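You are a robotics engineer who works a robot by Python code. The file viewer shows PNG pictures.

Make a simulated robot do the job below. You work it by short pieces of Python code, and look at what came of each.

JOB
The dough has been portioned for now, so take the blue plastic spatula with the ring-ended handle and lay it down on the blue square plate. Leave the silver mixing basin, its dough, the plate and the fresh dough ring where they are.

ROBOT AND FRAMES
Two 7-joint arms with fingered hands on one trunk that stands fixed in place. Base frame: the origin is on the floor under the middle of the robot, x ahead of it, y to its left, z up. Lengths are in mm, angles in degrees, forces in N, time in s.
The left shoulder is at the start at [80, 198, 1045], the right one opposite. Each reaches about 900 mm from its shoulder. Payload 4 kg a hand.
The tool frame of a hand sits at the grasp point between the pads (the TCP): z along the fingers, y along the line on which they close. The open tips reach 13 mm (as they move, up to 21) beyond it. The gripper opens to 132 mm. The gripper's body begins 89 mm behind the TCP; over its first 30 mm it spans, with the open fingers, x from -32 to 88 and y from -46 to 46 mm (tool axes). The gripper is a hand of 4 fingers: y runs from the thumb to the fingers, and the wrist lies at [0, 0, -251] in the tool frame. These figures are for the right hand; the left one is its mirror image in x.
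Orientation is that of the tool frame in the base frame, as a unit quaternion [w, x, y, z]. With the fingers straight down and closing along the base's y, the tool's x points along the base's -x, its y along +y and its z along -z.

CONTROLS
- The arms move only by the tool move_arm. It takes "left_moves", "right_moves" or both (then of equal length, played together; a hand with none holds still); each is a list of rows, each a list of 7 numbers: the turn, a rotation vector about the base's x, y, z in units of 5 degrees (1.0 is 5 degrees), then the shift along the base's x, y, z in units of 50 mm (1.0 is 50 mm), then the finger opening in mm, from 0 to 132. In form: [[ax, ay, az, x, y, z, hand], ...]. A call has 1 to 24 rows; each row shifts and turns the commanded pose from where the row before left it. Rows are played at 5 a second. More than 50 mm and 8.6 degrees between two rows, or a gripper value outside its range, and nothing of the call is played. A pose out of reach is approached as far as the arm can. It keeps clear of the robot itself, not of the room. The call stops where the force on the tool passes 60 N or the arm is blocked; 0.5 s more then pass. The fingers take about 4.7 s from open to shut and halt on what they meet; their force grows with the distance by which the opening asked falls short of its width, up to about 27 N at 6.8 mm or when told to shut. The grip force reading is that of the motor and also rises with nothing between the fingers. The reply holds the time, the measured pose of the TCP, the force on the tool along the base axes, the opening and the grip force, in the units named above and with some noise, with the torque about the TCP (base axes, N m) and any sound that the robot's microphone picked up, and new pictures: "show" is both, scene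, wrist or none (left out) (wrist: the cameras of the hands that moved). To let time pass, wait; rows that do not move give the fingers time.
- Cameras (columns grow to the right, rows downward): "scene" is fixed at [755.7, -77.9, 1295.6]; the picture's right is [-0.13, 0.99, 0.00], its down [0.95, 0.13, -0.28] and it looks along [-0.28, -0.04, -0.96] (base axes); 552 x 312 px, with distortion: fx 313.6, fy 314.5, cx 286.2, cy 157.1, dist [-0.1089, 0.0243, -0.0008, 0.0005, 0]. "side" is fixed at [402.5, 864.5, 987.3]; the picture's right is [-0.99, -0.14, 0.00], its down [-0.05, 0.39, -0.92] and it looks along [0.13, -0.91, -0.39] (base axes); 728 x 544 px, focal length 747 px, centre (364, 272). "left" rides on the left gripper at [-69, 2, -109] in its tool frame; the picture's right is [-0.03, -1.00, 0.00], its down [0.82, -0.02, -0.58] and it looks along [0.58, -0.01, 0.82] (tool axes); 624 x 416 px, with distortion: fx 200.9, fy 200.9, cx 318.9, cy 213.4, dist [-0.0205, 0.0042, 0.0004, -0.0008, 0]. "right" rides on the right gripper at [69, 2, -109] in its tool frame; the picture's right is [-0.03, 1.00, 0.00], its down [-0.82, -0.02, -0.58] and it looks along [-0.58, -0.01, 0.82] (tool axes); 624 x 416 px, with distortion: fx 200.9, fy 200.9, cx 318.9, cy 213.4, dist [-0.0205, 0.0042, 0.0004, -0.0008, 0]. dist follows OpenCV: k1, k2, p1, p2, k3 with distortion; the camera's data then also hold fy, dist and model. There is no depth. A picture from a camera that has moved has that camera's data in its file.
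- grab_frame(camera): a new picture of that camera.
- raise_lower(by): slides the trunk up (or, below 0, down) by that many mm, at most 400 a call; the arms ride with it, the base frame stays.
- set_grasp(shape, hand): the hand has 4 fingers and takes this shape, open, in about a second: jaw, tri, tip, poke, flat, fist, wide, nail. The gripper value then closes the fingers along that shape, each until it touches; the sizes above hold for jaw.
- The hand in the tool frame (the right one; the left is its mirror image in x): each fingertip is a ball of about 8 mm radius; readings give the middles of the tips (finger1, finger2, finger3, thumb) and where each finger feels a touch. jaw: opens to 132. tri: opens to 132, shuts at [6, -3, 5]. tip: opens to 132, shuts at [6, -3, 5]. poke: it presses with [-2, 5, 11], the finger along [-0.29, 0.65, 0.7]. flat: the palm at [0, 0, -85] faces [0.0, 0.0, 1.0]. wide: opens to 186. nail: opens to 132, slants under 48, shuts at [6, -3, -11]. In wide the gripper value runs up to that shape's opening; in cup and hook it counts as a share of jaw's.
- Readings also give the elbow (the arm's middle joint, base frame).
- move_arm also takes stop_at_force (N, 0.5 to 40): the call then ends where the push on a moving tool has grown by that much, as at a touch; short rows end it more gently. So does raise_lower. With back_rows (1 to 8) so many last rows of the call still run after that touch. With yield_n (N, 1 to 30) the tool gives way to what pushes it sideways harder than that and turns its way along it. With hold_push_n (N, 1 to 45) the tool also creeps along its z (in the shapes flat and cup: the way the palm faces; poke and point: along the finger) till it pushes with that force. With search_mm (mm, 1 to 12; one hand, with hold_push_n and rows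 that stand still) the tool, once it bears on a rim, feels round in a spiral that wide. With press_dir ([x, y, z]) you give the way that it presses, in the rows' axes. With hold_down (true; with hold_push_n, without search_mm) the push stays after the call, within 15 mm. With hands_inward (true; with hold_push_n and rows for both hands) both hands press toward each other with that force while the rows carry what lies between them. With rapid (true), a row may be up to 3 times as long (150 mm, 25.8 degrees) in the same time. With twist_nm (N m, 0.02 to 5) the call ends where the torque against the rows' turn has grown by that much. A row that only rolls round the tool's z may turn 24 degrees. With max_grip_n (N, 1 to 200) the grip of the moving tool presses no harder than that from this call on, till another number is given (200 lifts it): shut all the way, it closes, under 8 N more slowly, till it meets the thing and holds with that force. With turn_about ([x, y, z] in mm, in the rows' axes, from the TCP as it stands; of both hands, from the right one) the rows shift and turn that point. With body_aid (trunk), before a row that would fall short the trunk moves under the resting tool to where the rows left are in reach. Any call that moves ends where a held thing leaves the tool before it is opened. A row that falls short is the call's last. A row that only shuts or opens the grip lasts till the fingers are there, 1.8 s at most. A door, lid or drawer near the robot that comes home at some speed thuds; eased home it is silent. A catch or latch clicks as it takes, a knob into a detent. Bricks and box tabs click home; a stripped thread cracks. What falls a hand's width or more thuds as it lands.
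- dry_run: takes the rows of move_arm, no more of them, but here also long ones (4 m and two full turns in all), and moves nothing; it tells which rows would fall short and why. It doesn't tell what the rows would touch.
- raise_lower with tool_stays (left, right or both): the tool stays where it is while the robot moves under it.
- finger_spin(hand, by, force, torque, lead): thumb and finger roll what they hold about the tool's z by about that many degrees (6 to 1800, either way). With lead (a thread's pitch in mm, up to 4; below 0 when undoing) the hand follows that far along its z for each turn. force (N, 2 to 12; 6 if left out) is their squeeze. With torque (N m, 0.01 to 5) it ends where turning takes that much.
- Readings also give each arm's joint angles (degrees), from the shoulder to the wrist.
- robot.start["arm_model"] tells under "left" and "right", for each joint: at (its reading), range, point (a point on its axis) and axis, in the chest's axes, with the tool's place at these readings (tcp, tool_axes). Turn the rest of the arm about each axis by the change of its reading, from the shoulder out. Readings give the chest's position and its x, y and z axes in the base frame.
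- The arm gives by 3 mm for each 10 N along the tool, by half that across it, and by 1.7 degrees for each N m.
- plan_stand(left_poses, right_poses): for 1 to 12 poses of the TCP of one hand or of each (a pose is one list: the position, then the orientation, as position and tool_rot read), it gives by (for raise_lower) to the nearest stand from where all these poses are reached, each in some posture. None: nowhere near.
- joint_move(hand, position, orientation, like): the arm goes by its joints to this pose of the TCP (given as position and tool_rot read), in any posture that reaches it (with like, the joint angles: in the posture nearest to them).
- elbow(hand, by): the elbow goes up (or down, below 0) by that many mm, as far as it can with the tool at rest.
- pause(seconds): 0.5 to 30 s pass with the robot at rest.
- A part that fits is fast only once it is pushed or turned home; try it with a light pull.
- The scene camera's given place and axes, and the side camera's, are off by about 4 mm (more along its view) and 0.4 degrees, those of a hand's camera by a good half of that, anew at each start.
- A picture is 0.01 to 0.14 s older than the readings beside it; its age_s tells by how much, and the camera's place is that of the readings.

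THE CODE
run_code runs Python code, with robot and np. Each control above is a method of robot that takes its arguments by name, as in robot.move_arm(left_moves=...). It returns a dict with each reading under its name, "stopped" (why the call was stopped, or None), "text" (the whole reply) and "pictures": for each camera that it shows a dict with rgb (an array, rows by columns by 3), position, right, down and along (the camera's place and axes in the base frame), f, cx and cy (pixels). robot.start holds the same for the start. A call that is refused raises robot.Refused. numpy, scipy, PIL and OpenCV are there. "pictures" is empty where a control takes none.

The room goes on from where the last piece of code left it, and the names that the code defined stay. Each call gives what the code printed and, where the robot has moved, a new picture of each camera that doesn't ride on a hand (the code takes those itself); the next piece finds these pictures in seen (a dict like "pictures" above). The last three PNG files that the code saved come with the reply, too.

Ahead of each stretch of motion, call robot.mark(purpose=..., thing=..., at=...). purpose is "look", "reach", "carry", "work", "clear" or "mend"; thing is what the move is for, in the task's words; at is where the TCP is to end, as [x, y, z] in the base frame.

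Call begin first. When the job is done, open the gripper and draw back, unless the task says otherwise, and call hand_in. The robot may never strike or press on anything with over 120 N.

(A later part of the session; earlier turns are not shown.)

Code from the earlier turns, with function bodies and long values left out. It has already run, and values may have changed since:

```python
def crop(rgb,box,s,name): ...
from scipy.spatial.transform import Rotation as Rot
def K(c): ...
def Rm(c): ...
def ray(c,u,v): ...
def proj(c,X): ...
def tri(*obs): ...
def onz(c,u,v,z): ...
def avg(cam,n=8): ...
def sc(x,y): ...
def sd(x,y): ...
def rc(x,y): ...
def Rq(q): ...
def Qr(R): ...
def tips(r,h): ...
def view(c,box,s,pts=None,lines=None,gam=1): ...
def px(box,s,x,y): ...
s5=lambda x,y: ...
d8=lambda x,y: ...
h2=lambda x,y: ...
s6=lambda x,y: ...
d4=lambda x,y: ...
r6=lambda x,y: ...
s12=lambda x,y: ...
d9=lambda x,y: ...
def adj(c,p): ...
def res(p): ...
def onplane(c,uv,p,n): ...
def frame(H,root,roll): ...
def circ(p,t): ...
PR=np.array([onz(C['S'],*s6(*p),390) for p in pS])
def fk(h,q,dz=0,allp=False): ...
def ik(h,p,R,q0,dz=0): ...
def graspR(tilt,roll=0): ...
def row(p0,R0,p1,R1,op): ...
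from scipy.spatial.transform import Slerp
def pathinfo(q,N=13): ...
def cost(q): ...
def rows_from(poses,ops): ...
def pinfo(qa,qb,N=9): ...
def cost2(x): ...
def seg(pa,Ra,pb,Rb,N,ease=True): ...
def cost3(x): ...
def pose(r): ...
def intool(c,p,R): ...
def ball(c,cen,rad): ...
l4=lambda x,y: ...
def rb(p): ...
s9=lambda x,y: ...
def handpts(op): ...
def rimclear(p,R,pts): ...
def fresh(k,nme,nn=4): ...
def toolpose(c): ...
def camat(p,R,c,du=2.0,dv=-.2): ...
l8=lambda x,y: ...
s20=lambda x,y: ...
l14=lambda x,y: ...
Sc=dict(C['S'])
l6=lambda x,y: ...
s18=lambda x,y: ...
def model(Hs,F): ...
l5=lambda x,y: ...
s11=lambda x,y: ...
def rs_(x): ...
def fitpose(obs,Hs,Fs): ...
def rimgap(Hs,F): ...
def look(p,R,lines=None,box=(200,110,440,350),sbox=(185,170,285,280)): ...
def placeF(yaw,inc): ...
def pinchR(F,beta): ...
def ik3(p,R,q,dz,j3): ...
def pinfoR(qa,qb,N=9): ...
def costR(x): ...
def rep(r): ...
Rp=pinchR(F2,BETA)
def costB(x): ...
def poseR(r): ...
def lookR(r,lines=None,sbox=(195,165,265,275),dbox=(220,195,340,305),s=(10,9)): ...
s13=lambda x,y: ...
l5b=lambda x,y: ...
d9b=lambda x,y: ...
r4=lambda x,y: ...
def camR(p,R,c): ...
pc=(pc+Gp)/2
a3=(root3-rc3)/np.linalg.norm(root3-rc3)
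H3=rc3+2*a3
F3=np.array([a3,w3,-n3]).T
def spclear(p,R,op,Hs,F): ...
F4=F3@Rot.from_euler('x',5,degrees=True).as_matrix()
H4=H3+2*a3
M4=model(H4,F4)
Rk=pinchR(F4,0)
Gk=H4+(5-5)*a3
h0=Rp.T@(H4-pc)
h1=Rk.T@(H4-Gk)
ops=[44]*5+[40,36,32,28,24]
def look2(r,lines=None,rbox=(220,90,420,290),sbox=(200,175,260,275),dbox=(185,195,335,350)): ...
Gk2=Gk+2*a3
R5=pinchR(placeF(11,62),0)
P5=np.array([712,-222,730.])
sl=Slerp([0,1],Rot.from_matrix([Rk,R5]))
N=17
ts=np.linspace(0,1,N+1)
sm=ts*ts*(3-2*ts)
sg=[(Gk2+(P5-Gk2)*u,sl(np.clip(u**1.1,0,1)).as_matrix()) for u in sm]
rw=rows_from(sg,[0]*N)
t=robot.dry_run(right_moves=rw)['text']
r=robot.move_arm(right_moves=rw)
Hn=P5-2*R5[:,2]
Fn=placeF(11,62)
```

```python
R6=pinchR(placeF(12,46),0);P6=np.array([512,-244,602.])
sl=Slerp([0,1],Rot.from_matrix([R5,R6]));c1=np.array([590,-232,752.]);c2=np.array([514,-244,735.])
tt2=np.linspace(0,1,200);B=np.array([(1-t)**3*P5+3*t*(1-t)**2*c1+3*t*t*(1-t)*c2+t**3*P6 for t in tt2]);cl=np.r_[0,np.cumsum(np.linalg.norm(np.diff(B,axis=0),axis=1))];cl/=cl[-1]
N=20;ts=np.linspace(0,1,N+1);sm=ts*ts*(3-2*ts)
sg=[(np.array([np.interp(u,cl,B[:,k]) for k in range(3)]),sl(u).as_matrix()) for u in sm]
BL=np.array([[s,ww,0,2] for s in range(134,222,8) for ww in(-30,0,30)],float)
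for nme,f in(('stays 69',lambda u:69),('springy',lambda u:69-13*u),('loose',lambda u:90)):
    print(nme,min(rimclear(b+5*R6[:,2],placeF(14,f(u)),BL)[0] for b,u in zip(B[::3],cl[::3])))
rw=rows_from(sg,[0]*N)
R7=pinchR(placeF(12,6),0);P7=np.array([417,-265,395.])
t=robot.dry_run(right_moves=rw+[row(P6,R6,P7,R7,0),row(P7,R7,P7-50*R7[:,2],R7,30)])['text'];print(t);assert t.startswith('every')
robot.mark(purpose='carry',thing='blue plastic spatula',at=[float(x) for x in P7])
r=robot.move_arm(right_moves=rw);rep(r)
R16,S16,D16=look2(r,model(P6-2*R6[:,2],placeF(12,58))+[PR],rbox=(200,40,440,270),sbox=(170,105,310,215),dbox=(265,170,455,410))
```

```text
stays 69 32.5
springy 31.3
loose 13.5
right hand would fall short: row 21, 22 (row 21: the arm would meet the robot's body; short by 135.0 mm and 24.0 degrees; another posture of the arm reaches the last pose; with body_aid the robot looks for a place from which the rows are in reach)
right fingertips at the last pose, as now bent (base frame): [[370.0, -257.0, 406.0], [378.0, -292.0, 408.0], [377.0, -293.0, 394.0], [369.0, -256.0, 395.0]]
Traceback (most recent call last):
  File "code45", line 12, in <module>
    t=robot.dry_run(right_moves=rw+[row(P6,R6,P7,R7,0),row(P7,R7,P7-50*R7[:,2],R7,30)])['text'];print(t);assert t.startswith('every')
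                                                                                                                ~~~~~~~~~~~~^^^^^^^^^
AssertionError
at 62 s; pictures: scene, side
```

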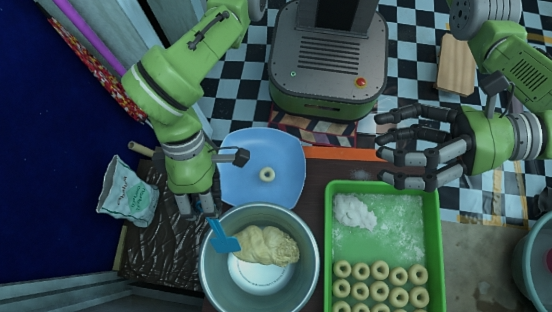

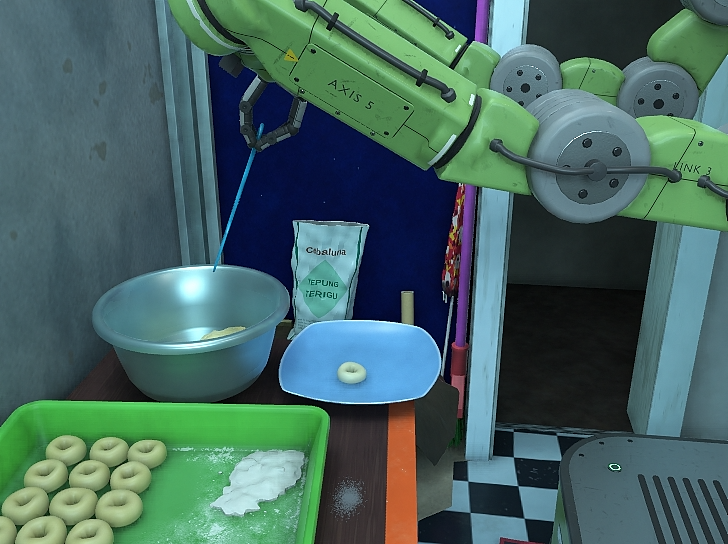

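```python
def arc(piv,yaw,incs,pitches,tipz=375,L=221):
    u=np.array([np.cos(np.radians(yaw)),np.sin(np.radians(yaw)),0]);tip=np.array([piv[0],piv[1],0])+220*u+[0,0,tipz];out=[]
    for i,ps_ in zip(incs,pitches):
        R_=pinchR(placeF(yaw,ps_),0);out.append((tip-L*placeF(yaw,i)[:,0]-5*R_[:,2],R_))
    return out
incs=[55,45,35,25,15,5]
for nme,piv,yaw in(('A',(422,-262),13),('B',(436,-285),21),('C',(410,-228),-1),('D',(406,-190),-15),('E',(408,-155),-29)):
    for pit in([45,36,27,19,11,5],[32,22,14,8,5,5],[55,48,40,35,30,28]):
        s_=arc(piv,yaw,incs,pit);s_.append((s_[-1][0]-45*s_[-1][1][:,2],s_[-1][1]))
        print(nme,pit,robot.dry_run(right_moves=rows_from([(P5,R5)]+s_,[0]*7))['text'].split('\n')[0][:150])
```

```text
A [45, 36, 27, 19, 11, 5] right hand would fall short: row 3, 4, 5, 6, 7 (row 3: the arm would meet the robot's body; short by 18.0 mm and 4.0 degrees; another posture of the a
A [32, 22, 14, 8, 5, 5] right hand would fall short: row 2, 3, 4, 5, 6, 7 (row 2: the arm would meet the robot's body; short by 5.0 mm and 1.0 degrees; another posture of the
A [55, 48, 40, 35, 30, 28] right hand would fall short: row 4, 5, 6, 7 (row 4: the arm would meet the robot's body; short by 26.0 mm and 3.0 degrees; another posture of the arm 
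B [45, 36, 27, 19, 11, 5] every row is in reach
B [32, 22, 14, 8, 5, 5] every row is in reach
B [55, 48, 40, 35, 30, 28] every row is in reach
C [45, 36, 27, 19, 11, 5] right hand would fall short: row 2, 3, 4, 5, 6, 7 (row 2: the arm would meet the robot's body; short by 14.0 mm and 3.0 degrees; the last pose is in r
C [32, 22, 14, 8, 5, 5] right hand would fall short: row 2, 3, 4, 5, 6, 7 (row 2: the arm would meet the robot's body; short by 38.0 mm and 10.0 degrees; the last pose is in 
C [55, 48, 40, 35, 30, 28] right hand would fall short: row 3, 4, 5, 6, 7 (row 3: the arm would meet the robot's body; short by 25.0 mm and 5.0 degrees; the last pose is in reac
D [45, 36, 27, 19, 11, 5] every row is in reach
D [32, 22, 14, 8, 5, 5] every row is in reach
D [55, 48, 40, 35, 30, 28] every row is in reach
E [45, 36, 27, 19, 11, 5] every row is in reach
E [32, 22, 14, 8, 5, 5] every row is in reach
E [55, 48, 40, 35, 30, 28] every row is in reach
at 62 s; pictures: scene, side
```

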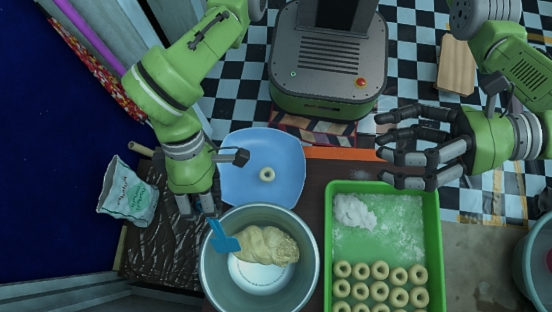

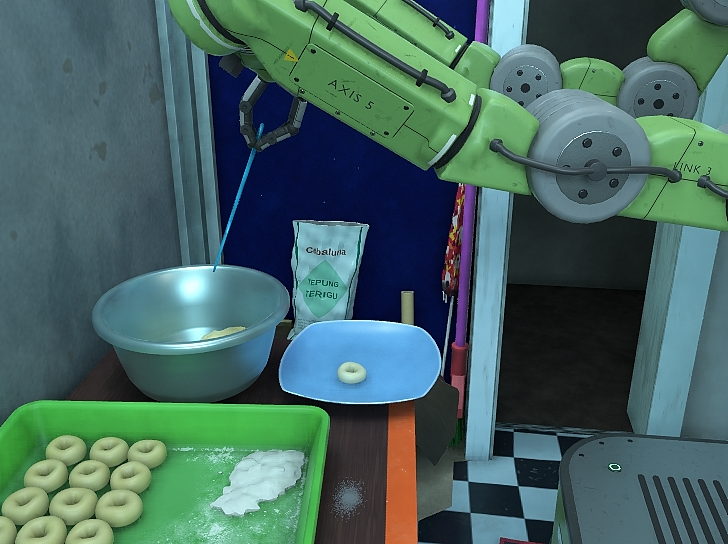

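```python
YAW=-15
R6=pinchR(placeF(YAW,46),0);P6=np.array([497,-215,600.])
sl=Slerp([0,1],Rot.from_matrix([R5,R6]));c1=np.array([585,-222,752.]);c2=np.array([500,-216,735.])
B=np.array([(1-t)**3*P5+3*t*(1-t)**2*c1+3*t*t*(1-t)*c2+t**3*P6 for t in tt2]);cl=np.r_[0,np.cumsum(np.linalg.norm(np.diff(B,axis=0),axis=1))];cl/=cl[-1]
sg=[(np.array([np.interp(u,cl,B[:,k]) for k in range(3)]),sl(u).as_matrix()) for u in sm]
for nme,f in(('stays 69',lambda u:69),('springy',lambda u:69-13*u),('loose',lambda u:90)):
    c_=min(rimclear(b+5*R6[:,2],placeF(13-27*u,f(u)),BL)[0] for b,u in zip(B[::3],cl[::3]));print(nme,c_);assert c_>8
rw=rows_from(sg,[0]*N)
s_=arc((404,-190),YAW,[40,22,5],[30,15,5]);s_.append((s_[-1][0]-45*s_[-1][1][:,2],s_[-1][1]))
t=robot.dry_run(right_moves=rw+rows_from([(P6,R6)]+s_,[0]*4))['text'];print(t);assert t.startswith('every')
robot.mark(purpose='carry',thing='blue plastic spatula',at=[float(x) for x in s_[2][0]])
r=robot.move_arm(right_moves=rw);rep(r)
R16,S16,D16=look2(r,model(P6-2*R6[:,2],placeF(YAW,58))+[PR],rbox=(200,40,440,270),sbox=(170,105,310,215),dbox=(265,190,455,410))
```

```text
stays 69 32.3
springy 32.7
loose 13.8
every row is in reach
right fingertips at the last pose, as now bent (base frame): [[366.0, -161.0, 405.0], [357.0, -196.0, 407.0], [355.0, -196.0, 393.0], [365.0, -160.0, 394.0]]
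t: 66.3
right_position: [496.7, -215.0, 601.1]
right_tool_rot: [0.295, 0.736, 0.564, 0.23]
right_wrist_force: [-0.4, -0.2, 0.0]
right_moment: [0.04, 0.0, 0.0]
right_opening: 0.0
right_finger_force: 4.8
right_shape: tri
right_fingertips: [[18.0, 6.1, 4.6], [-18.5, 8.2, 5.6], [-17.9, -6.9, 5.1], [18.1, -4.9, 5.7]]
right_touch: [[14.2, 1.8, 3.7], [-15.5, 2.1, 3.8], [-14.7, -2.2, 3.7], [13.7, -1.4, 3.8]]
right_joint angles: [-6.2, -45.0, 58.4, 101.6, 10.5, -87.4, 45.7]
right_elbow: [35.5, -200.6, 684.0]
right joints allow a turn about the tool's z of: [120.0, -220.0]
trunk travel left (down, up): [-371.0, 469.0]
chest position: [0.9, 0.8, 959.2]
at 66 s; pictures: scene, side, a.png, b.png, c.png
```

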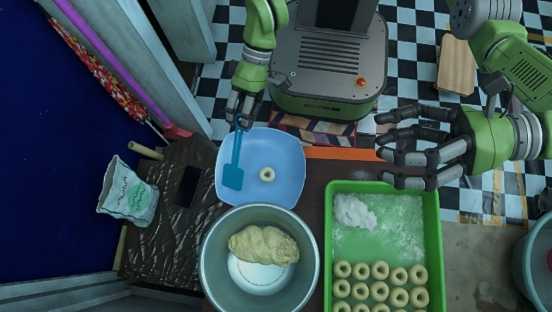

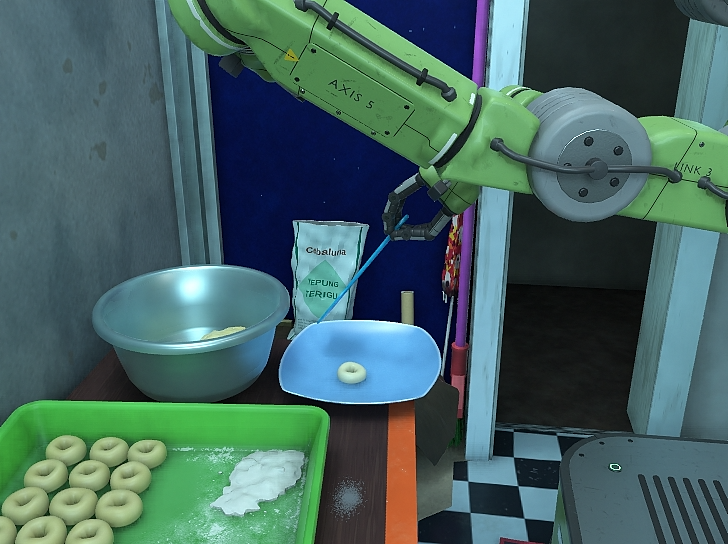

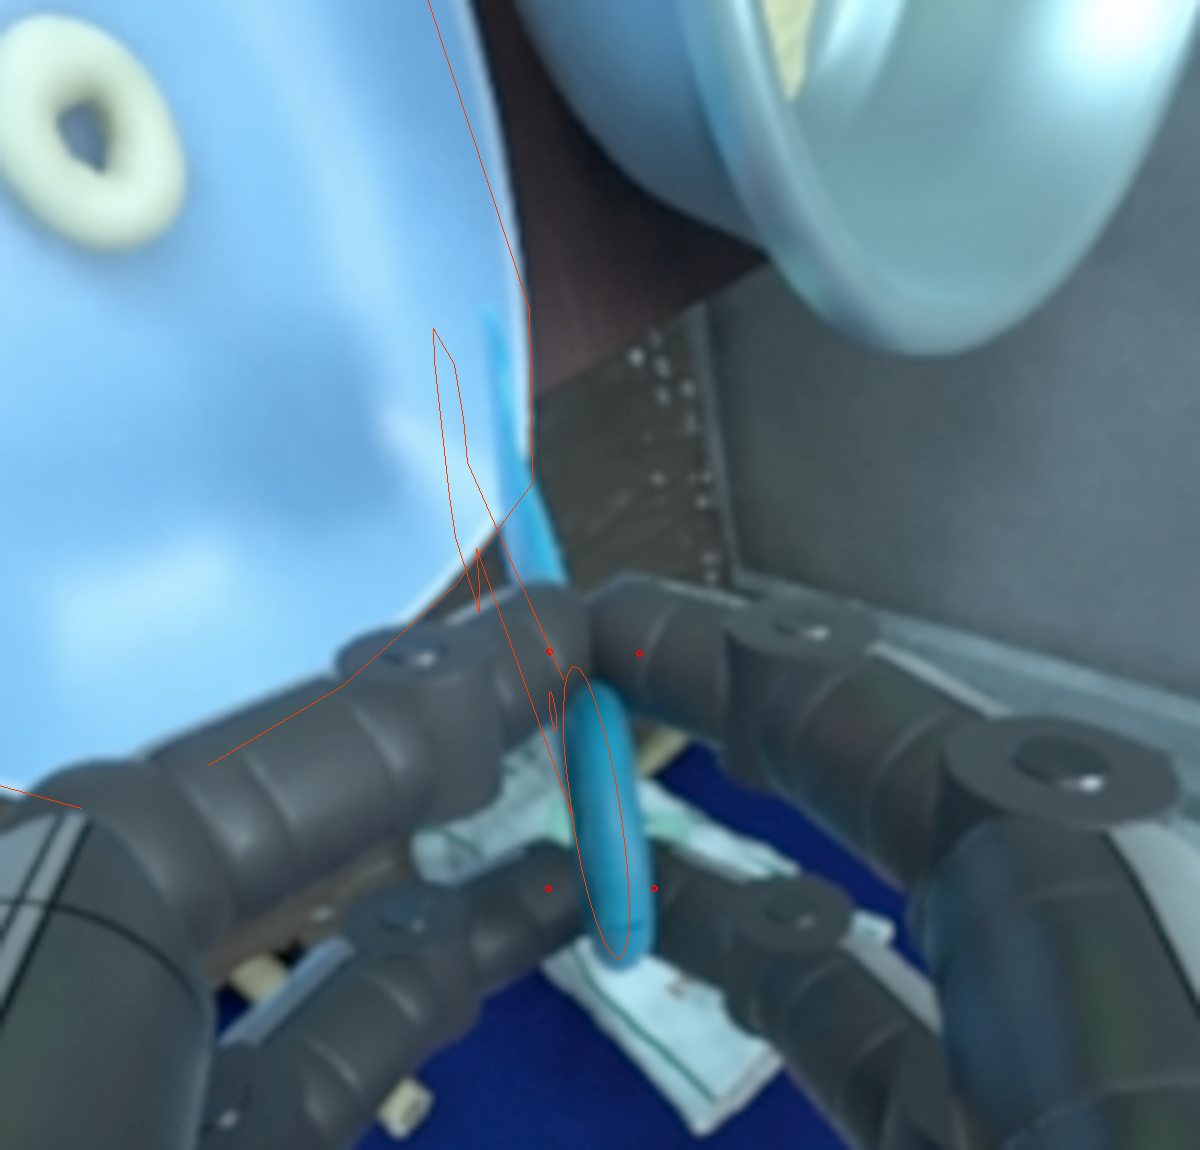

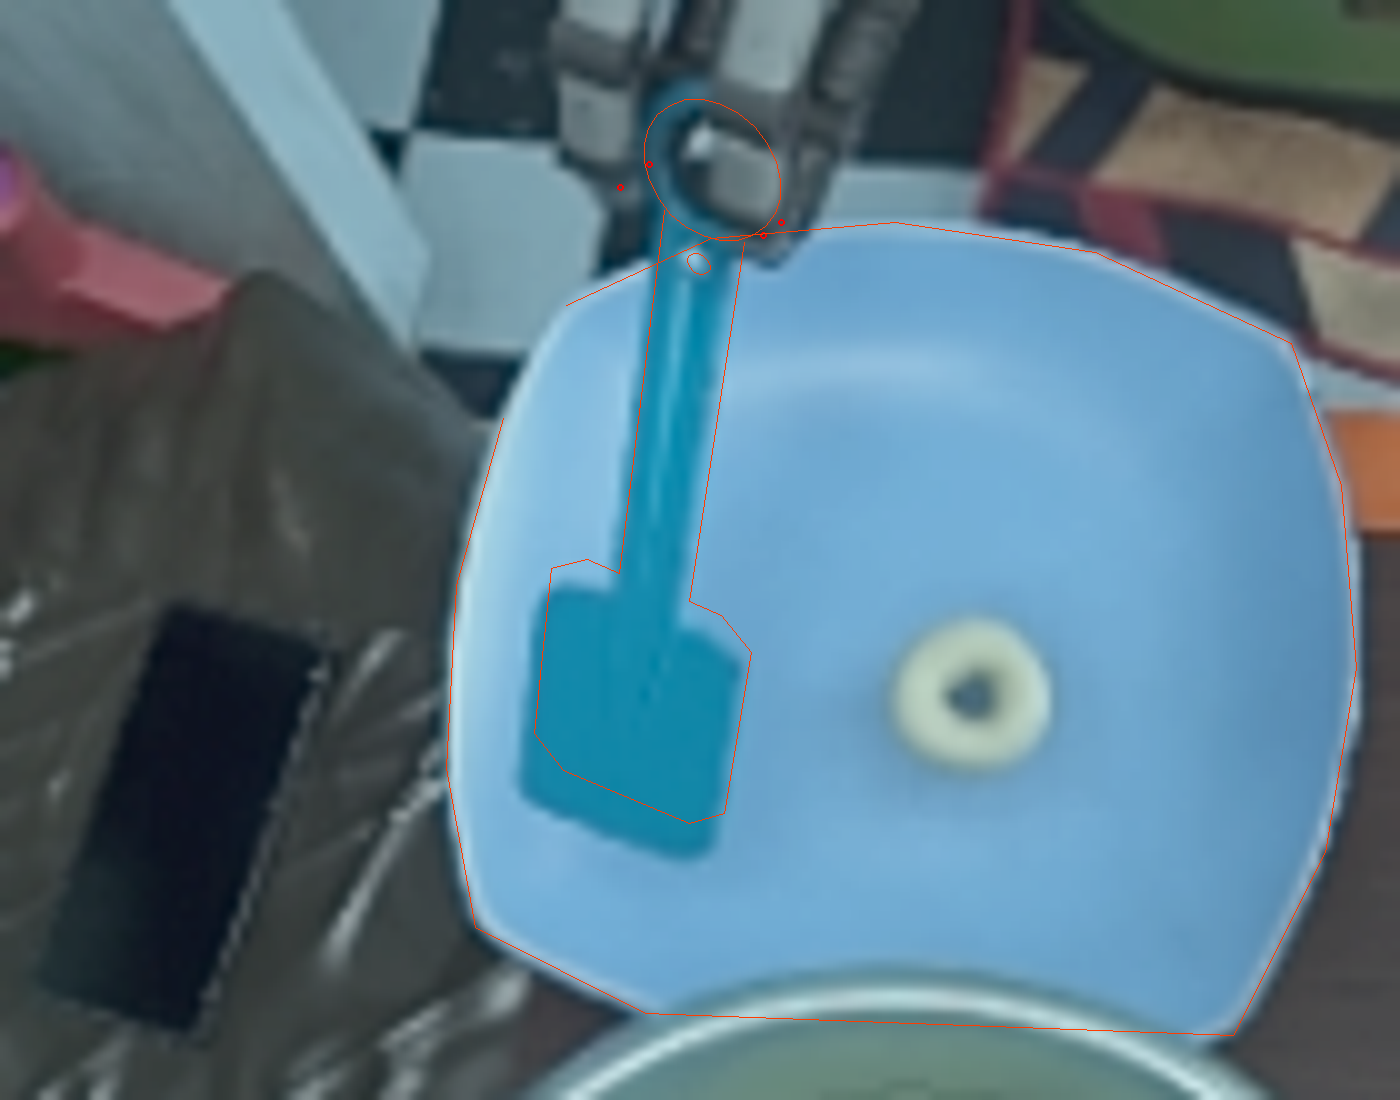

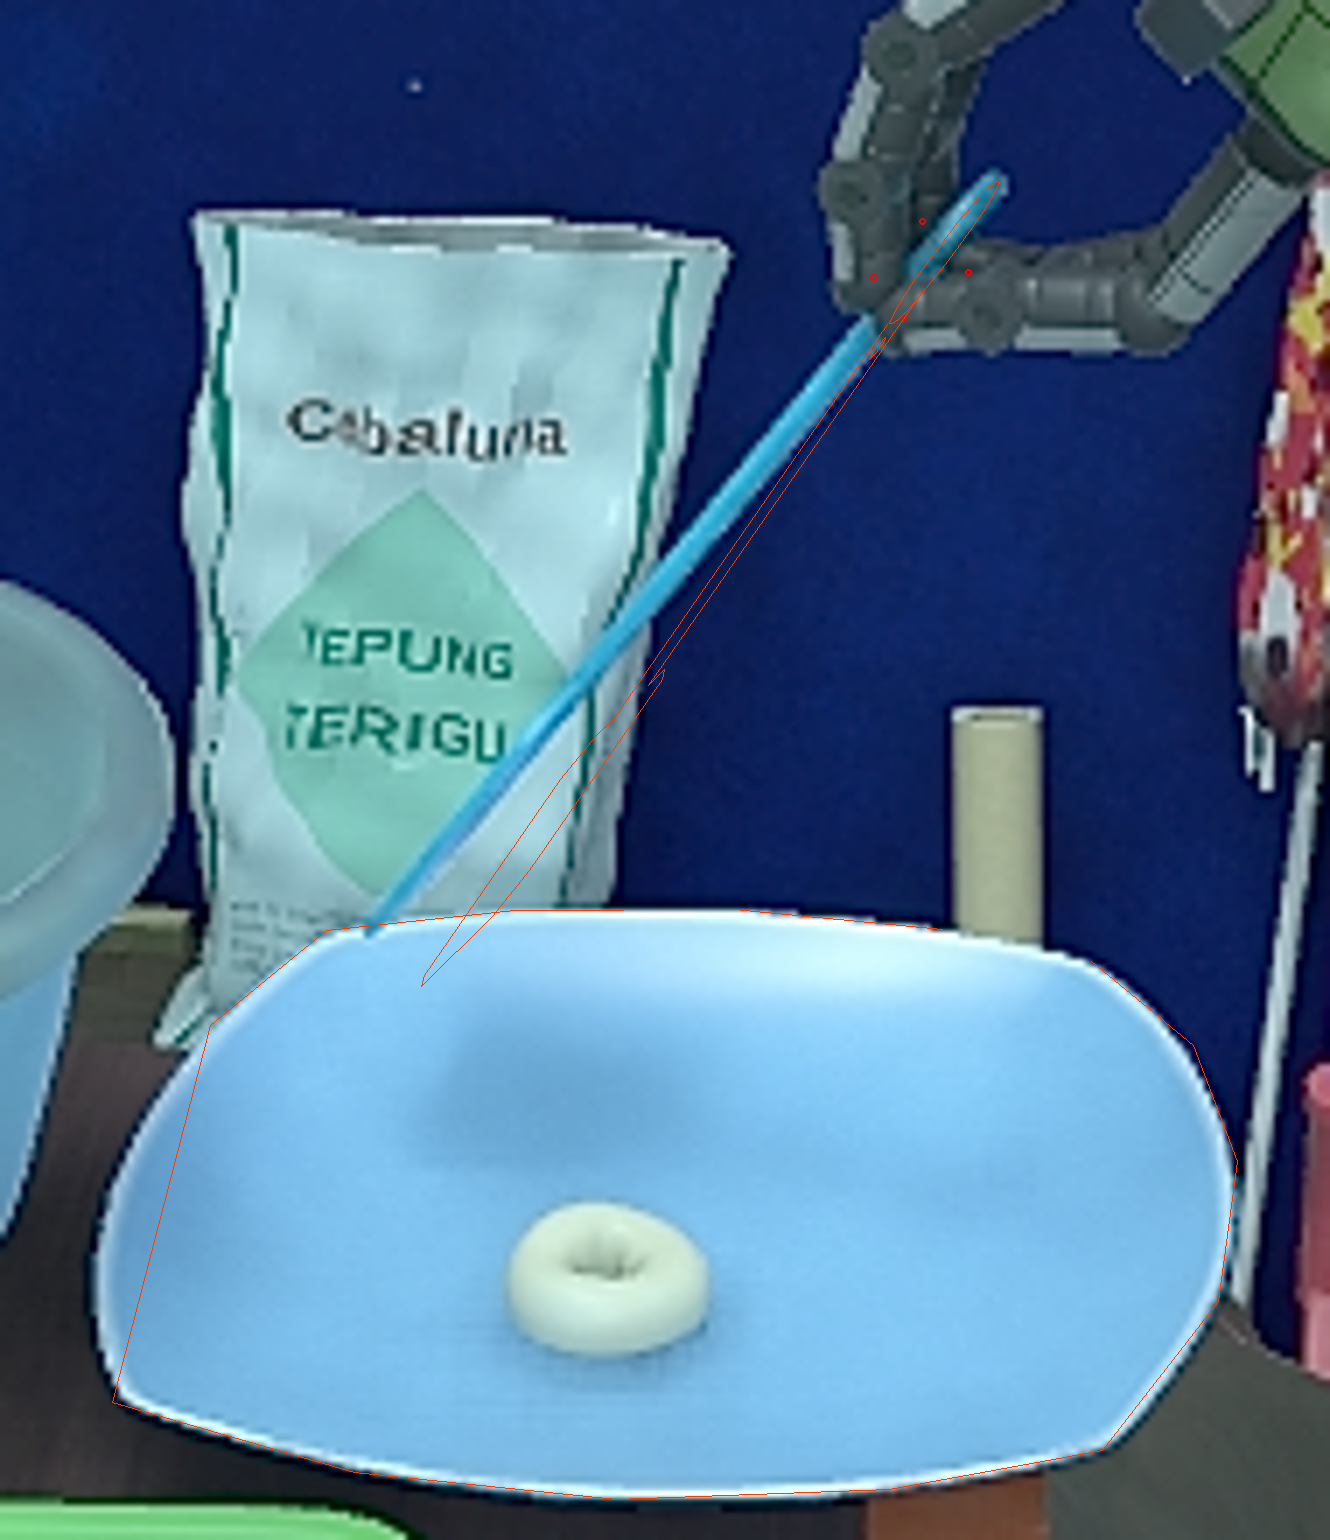

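```python
YAW=-14.5;u=np.array([np.cos(np.radians(YAW)),np.sin(np.radians(YAW)),0])
piv0=P6+5*R6[:,2];tip0=piv0+221*placeF(-15,53)[:,0];pivF=np.array([403.5,-188,400.]);incF=np.degrees(np.arcsin(25/221));tipF=pivF+221*placeF(YAW,incF)[:,0];print(tip0,tipF,incF)
N=23;ts=np.linspace(0,1,N+1);sm=ts*ts*(3-2*ts);sg=[]
for s in sm:
    k=1-(1-s)**3;tip=tip0+(tipF-tip0)*k;inc=53+(incF-53)*s;yw=-15+.5*s;R_=pinchR(placeF(yw,inc-7+1.5*s),0)
    sg.append((tip-221*placeF(yw,inc)[:,0]-5*R_[:,2],R_))
P7,R7=sg[-1];rw=rows_from(sg,[0]*N);print(sg[0][0],P7)
t=robot.dry_run(right_moves=rw+[row(P7,R7,P7-55*u,R7,40)])['text'];print(t);assert t.startswith('every')
robot.mark(purpose='carry',thing='blue plastic spatula',at=[float(x) for x in P7])
r=robot.move_arm(right_moves=rw);rep(r)
R17,S17,D17=look2(r,model(P7-2*R7[:,2],placeF(YAW,incF))+[PR],rbox=(200,20,440,250),sbox=(190,95,320,215),dbox=(270,290,500,420))
```

```text
[ 628.824 -250.322  419.905] [ 616.087 -242.979  375.   ] 6.495326626072163
[ 497. -215.  600.] [ 398.66  -186.748  400.087]
every row is in reach
right fingertips at the last pose, as now bent (base frame): [[355.0, -157.0, 406.0], [346.0, -192.0, 408.0], [346.0, -192.0, 394.0], [355.0, -157.0, 395.0]]
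t: 71.2
right_position: [396.9, -187.4, 401.2]
right_tool_rot: [0.552, 0.565, 0.438, 0.429]
right_wrist_force: [-0.1, -0.7, -0.9]
right_moment: [-0.05, 0.02, 0.03]
right_opening: 0.0
right_finger_force: 4.9
right_shape: tri
right_fingertips: [[18.0, 6.1, 4.6], [-18.5, 8.2, 5.6], [-17.9, -6.9, 5.1], [18.1, -4.9, 5.7]]
right_touch: [[14.2, 2.1, 3.0], [-14.8, 2.9, 2.8], [-14.8, -1.7, 3.4], [14.5, -1.1, 4.2]]
right_joint angles: [-44.5, -24.0, 0.7, 71.6, -88.7, -78.4, 158.1]
right_elbow: [9.9, -271.1, 639.3]
right joints allow a turn about the tool's z of: [10.0, -340.0]
trunk travel left (down, up): [-371.0, 469.0]
chest position: [0.6, 0.8, 959.2]
at 71 s; pictures: scene, side, a.png, b.png, c.png
```

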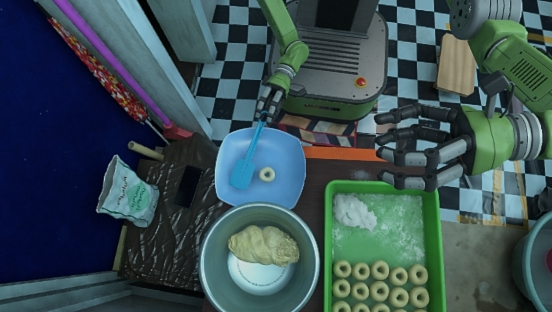

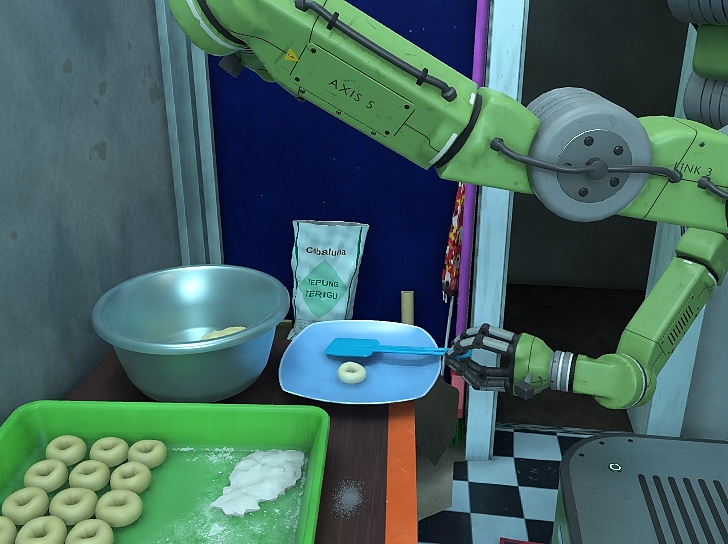

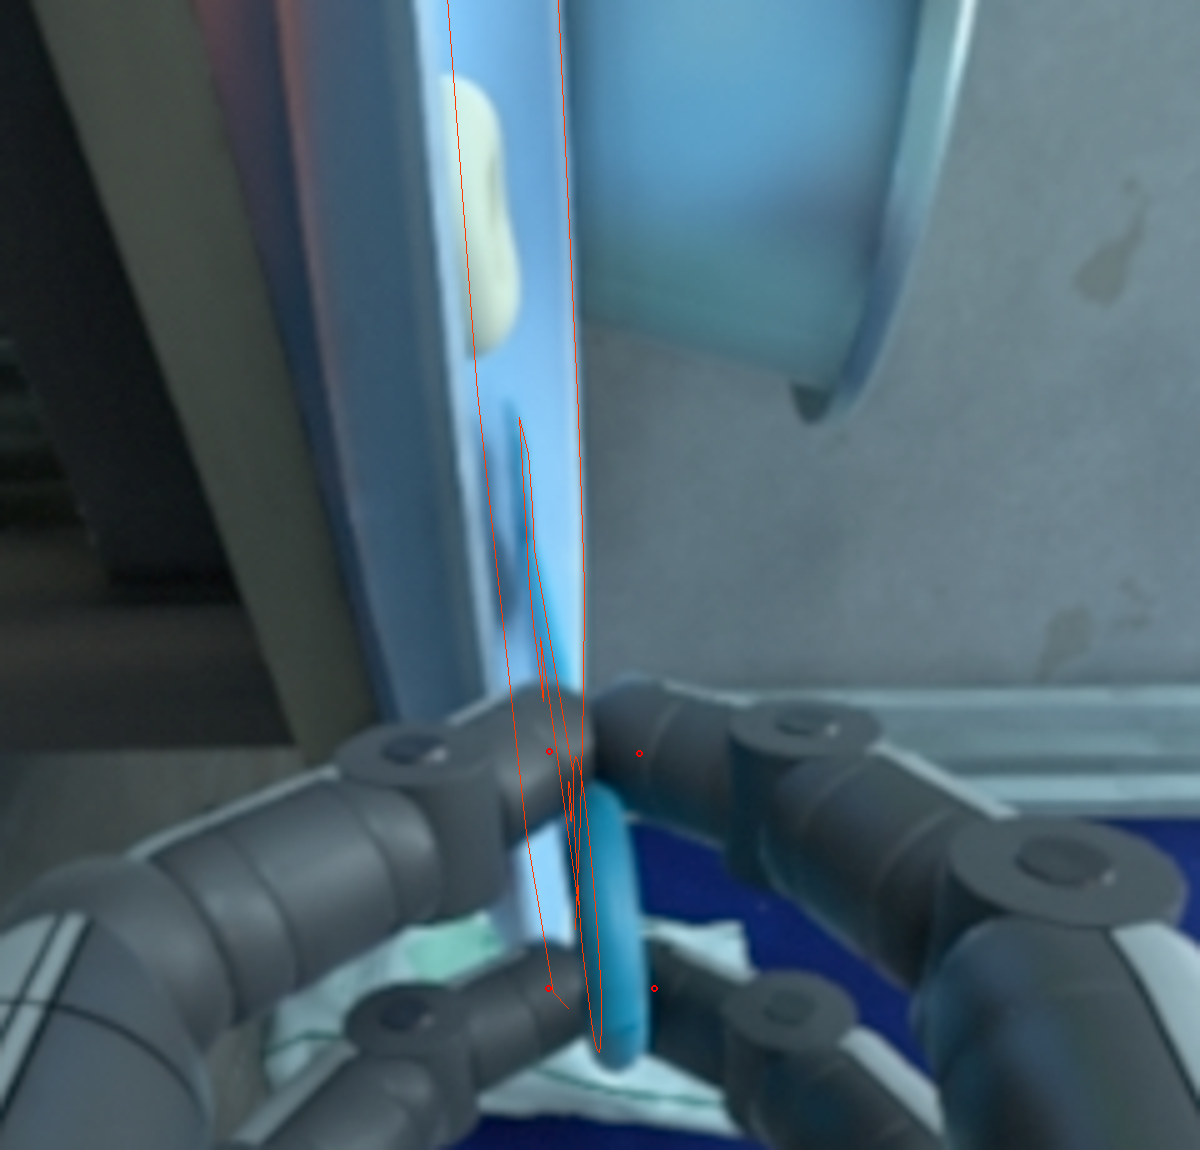

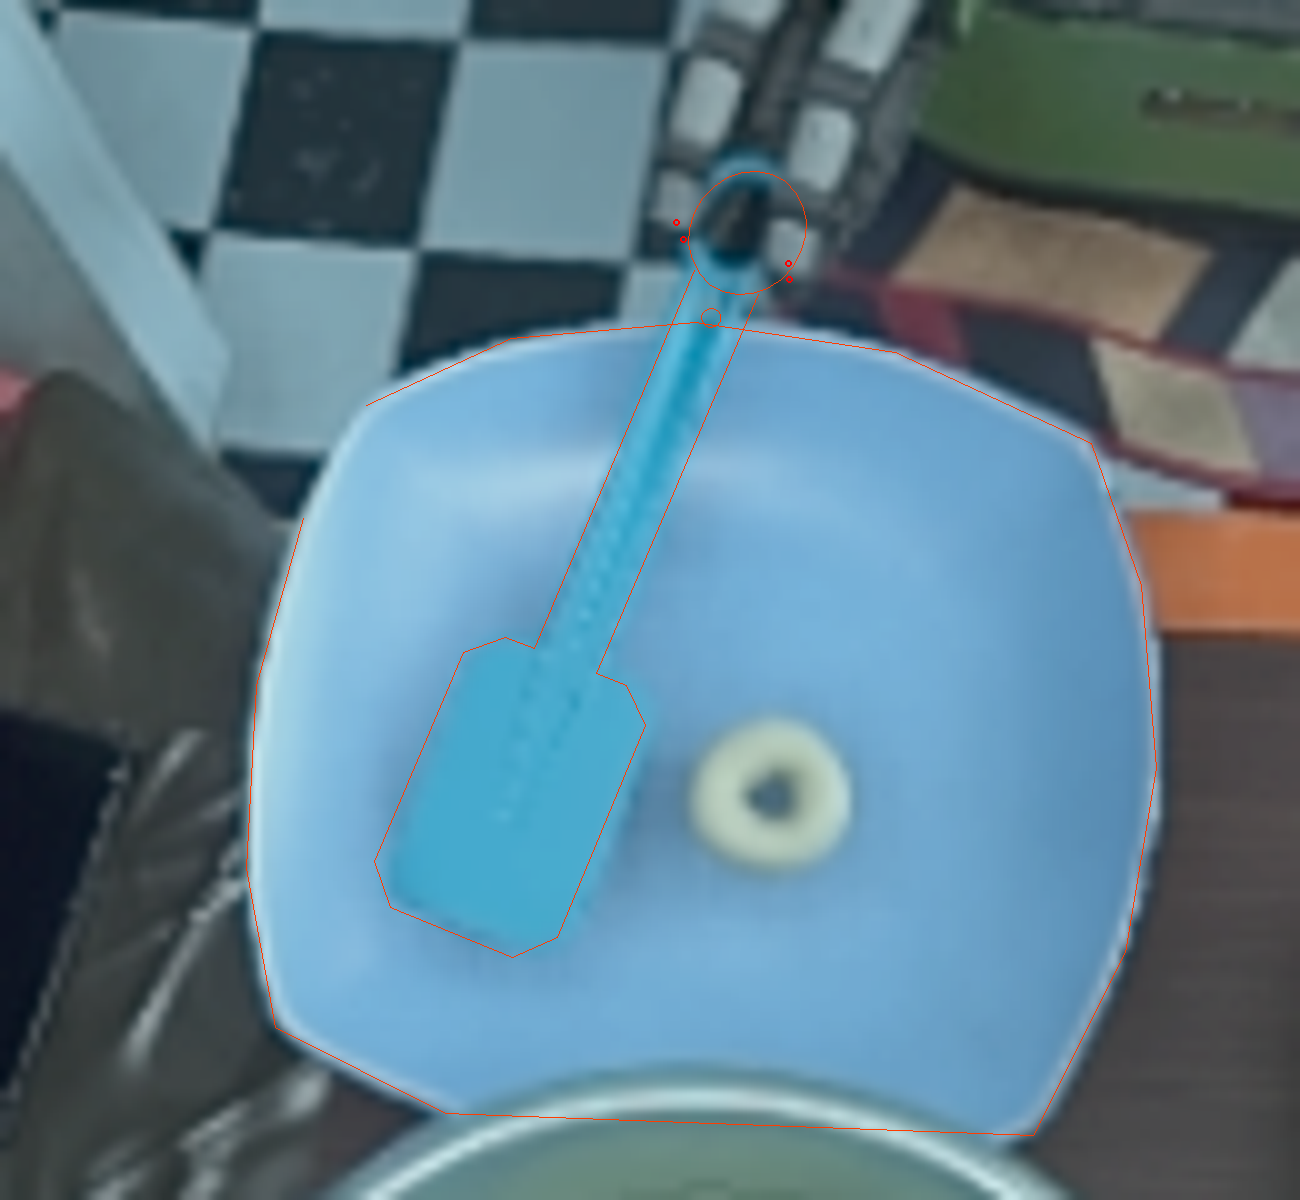

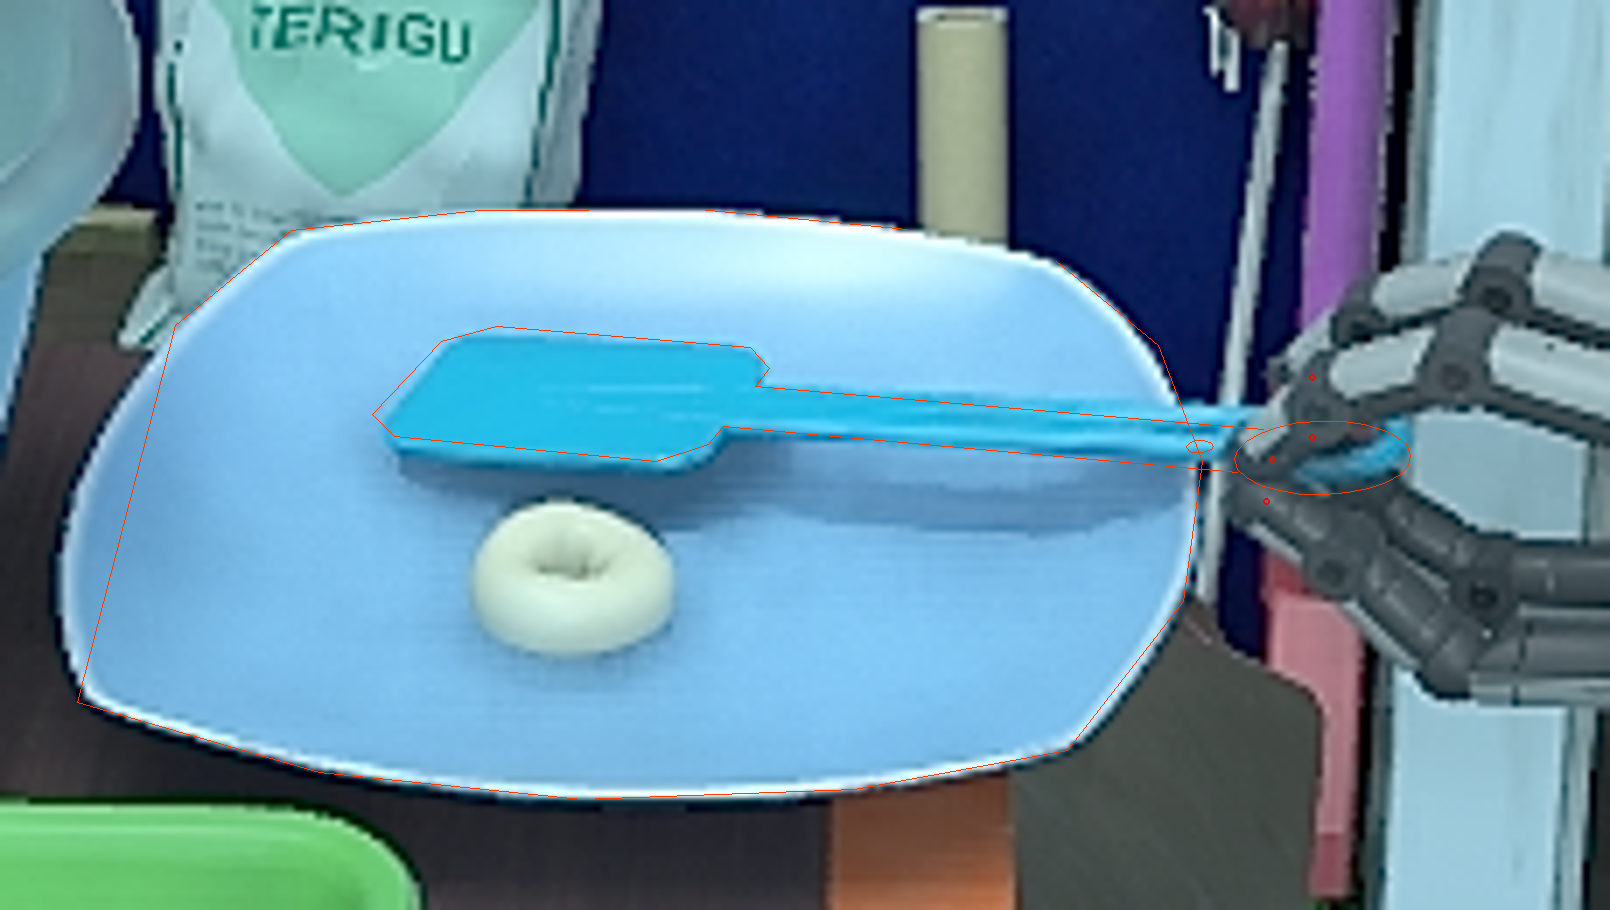

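```python
P8=P7+[0,-1.5,-5.5]
robot.mark(purpose='carry',thing='blue plastic spatula',at=[float(x) for x in P8])
r=robot.move_arm(right_moves=rows_from(seg(P7,R7,P8,R7,3),[0]*3));print(r['stopped'],r['right_position'],r['right_wrist_force'],r.get('right_touch'))
assert r['stopped'] is None
robot.mark(purpose='clear',thing='blue plastic spatula',at=[float(x) for x in P8])
r=robot.move_arm(right_moves=[[0,0,0,0,0,0,34]]);rep(r)
R18,S18,D18=look2(r,None,rbox=(200,20,440,250),sbox=(190,95,320,215),dbox=(270,290,500,420))
for nme,way in(('back, up',[P8-50*u,P8-50*u+[0,0,110]]),('back',[P8-50*u,P8-80*u]),('back left up',[P8-48*u+[0,10,0],P8-40*u+[0,30,110]])):
    print(nme,robot.dry_run(right_moves=rows_from([(P8,R7)]+[(x,R7) for x in way],[34]*2))['text'].split('\n')[0])
```

```text
None [399.1, -189.3, 395.0] [0.2, -0.4, 0.0] [[14.3, 1.1, 3.7], [-15.3, 3.2, 2.5], [-15.3, -2.2, 4.2], [13.7, -2.1, 4.3]]
t: 73.7
right_position: [399.1, -189.4, 395.0]
right_tool_rot: [0.551, 0.566, 0.438, 0.429]
right_wrist_force: [0.9, -0.1, 0.9]
right_mean force: [-0.13, 0.08, 0.05]
right_moment: [0.0, 0.01, 0.01]
right_opening: 33.4
right_finger_force: 0.1
right_shape: tri
right_fingertips: [[18.1, 24.8, 5.3], [-18.0, 24.8, 4.8], [-17.7, -25.2, 4.7], [18.5, -25.1, 5.1]]
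right_joint angles: [-43.7, -22.7, 0.1, 69.8, -89.9, -78.1, 159.4]
right_elbow: [10.5, -262.7, 635.7]
right joints allow a turn about the tool's z of: [10.0, -340.0]
trunk travel left (down, up): [-371.0, 469.0]
chest position: [0.6, 0.8, 959.2]
back, up every row is in reach
back right hand would fall short: row 2 (row 2: joint 7 at its end (1 is at the shoulder); short by 15.0 mm and 0.0 degrees; another posture of the arm reaches the last pose; with body_aid the robot looks for a place from which the rows are in reach)
back left up every row is in reach
at 74 s; pictures: scene, side, a.png, b.png, c.png
```

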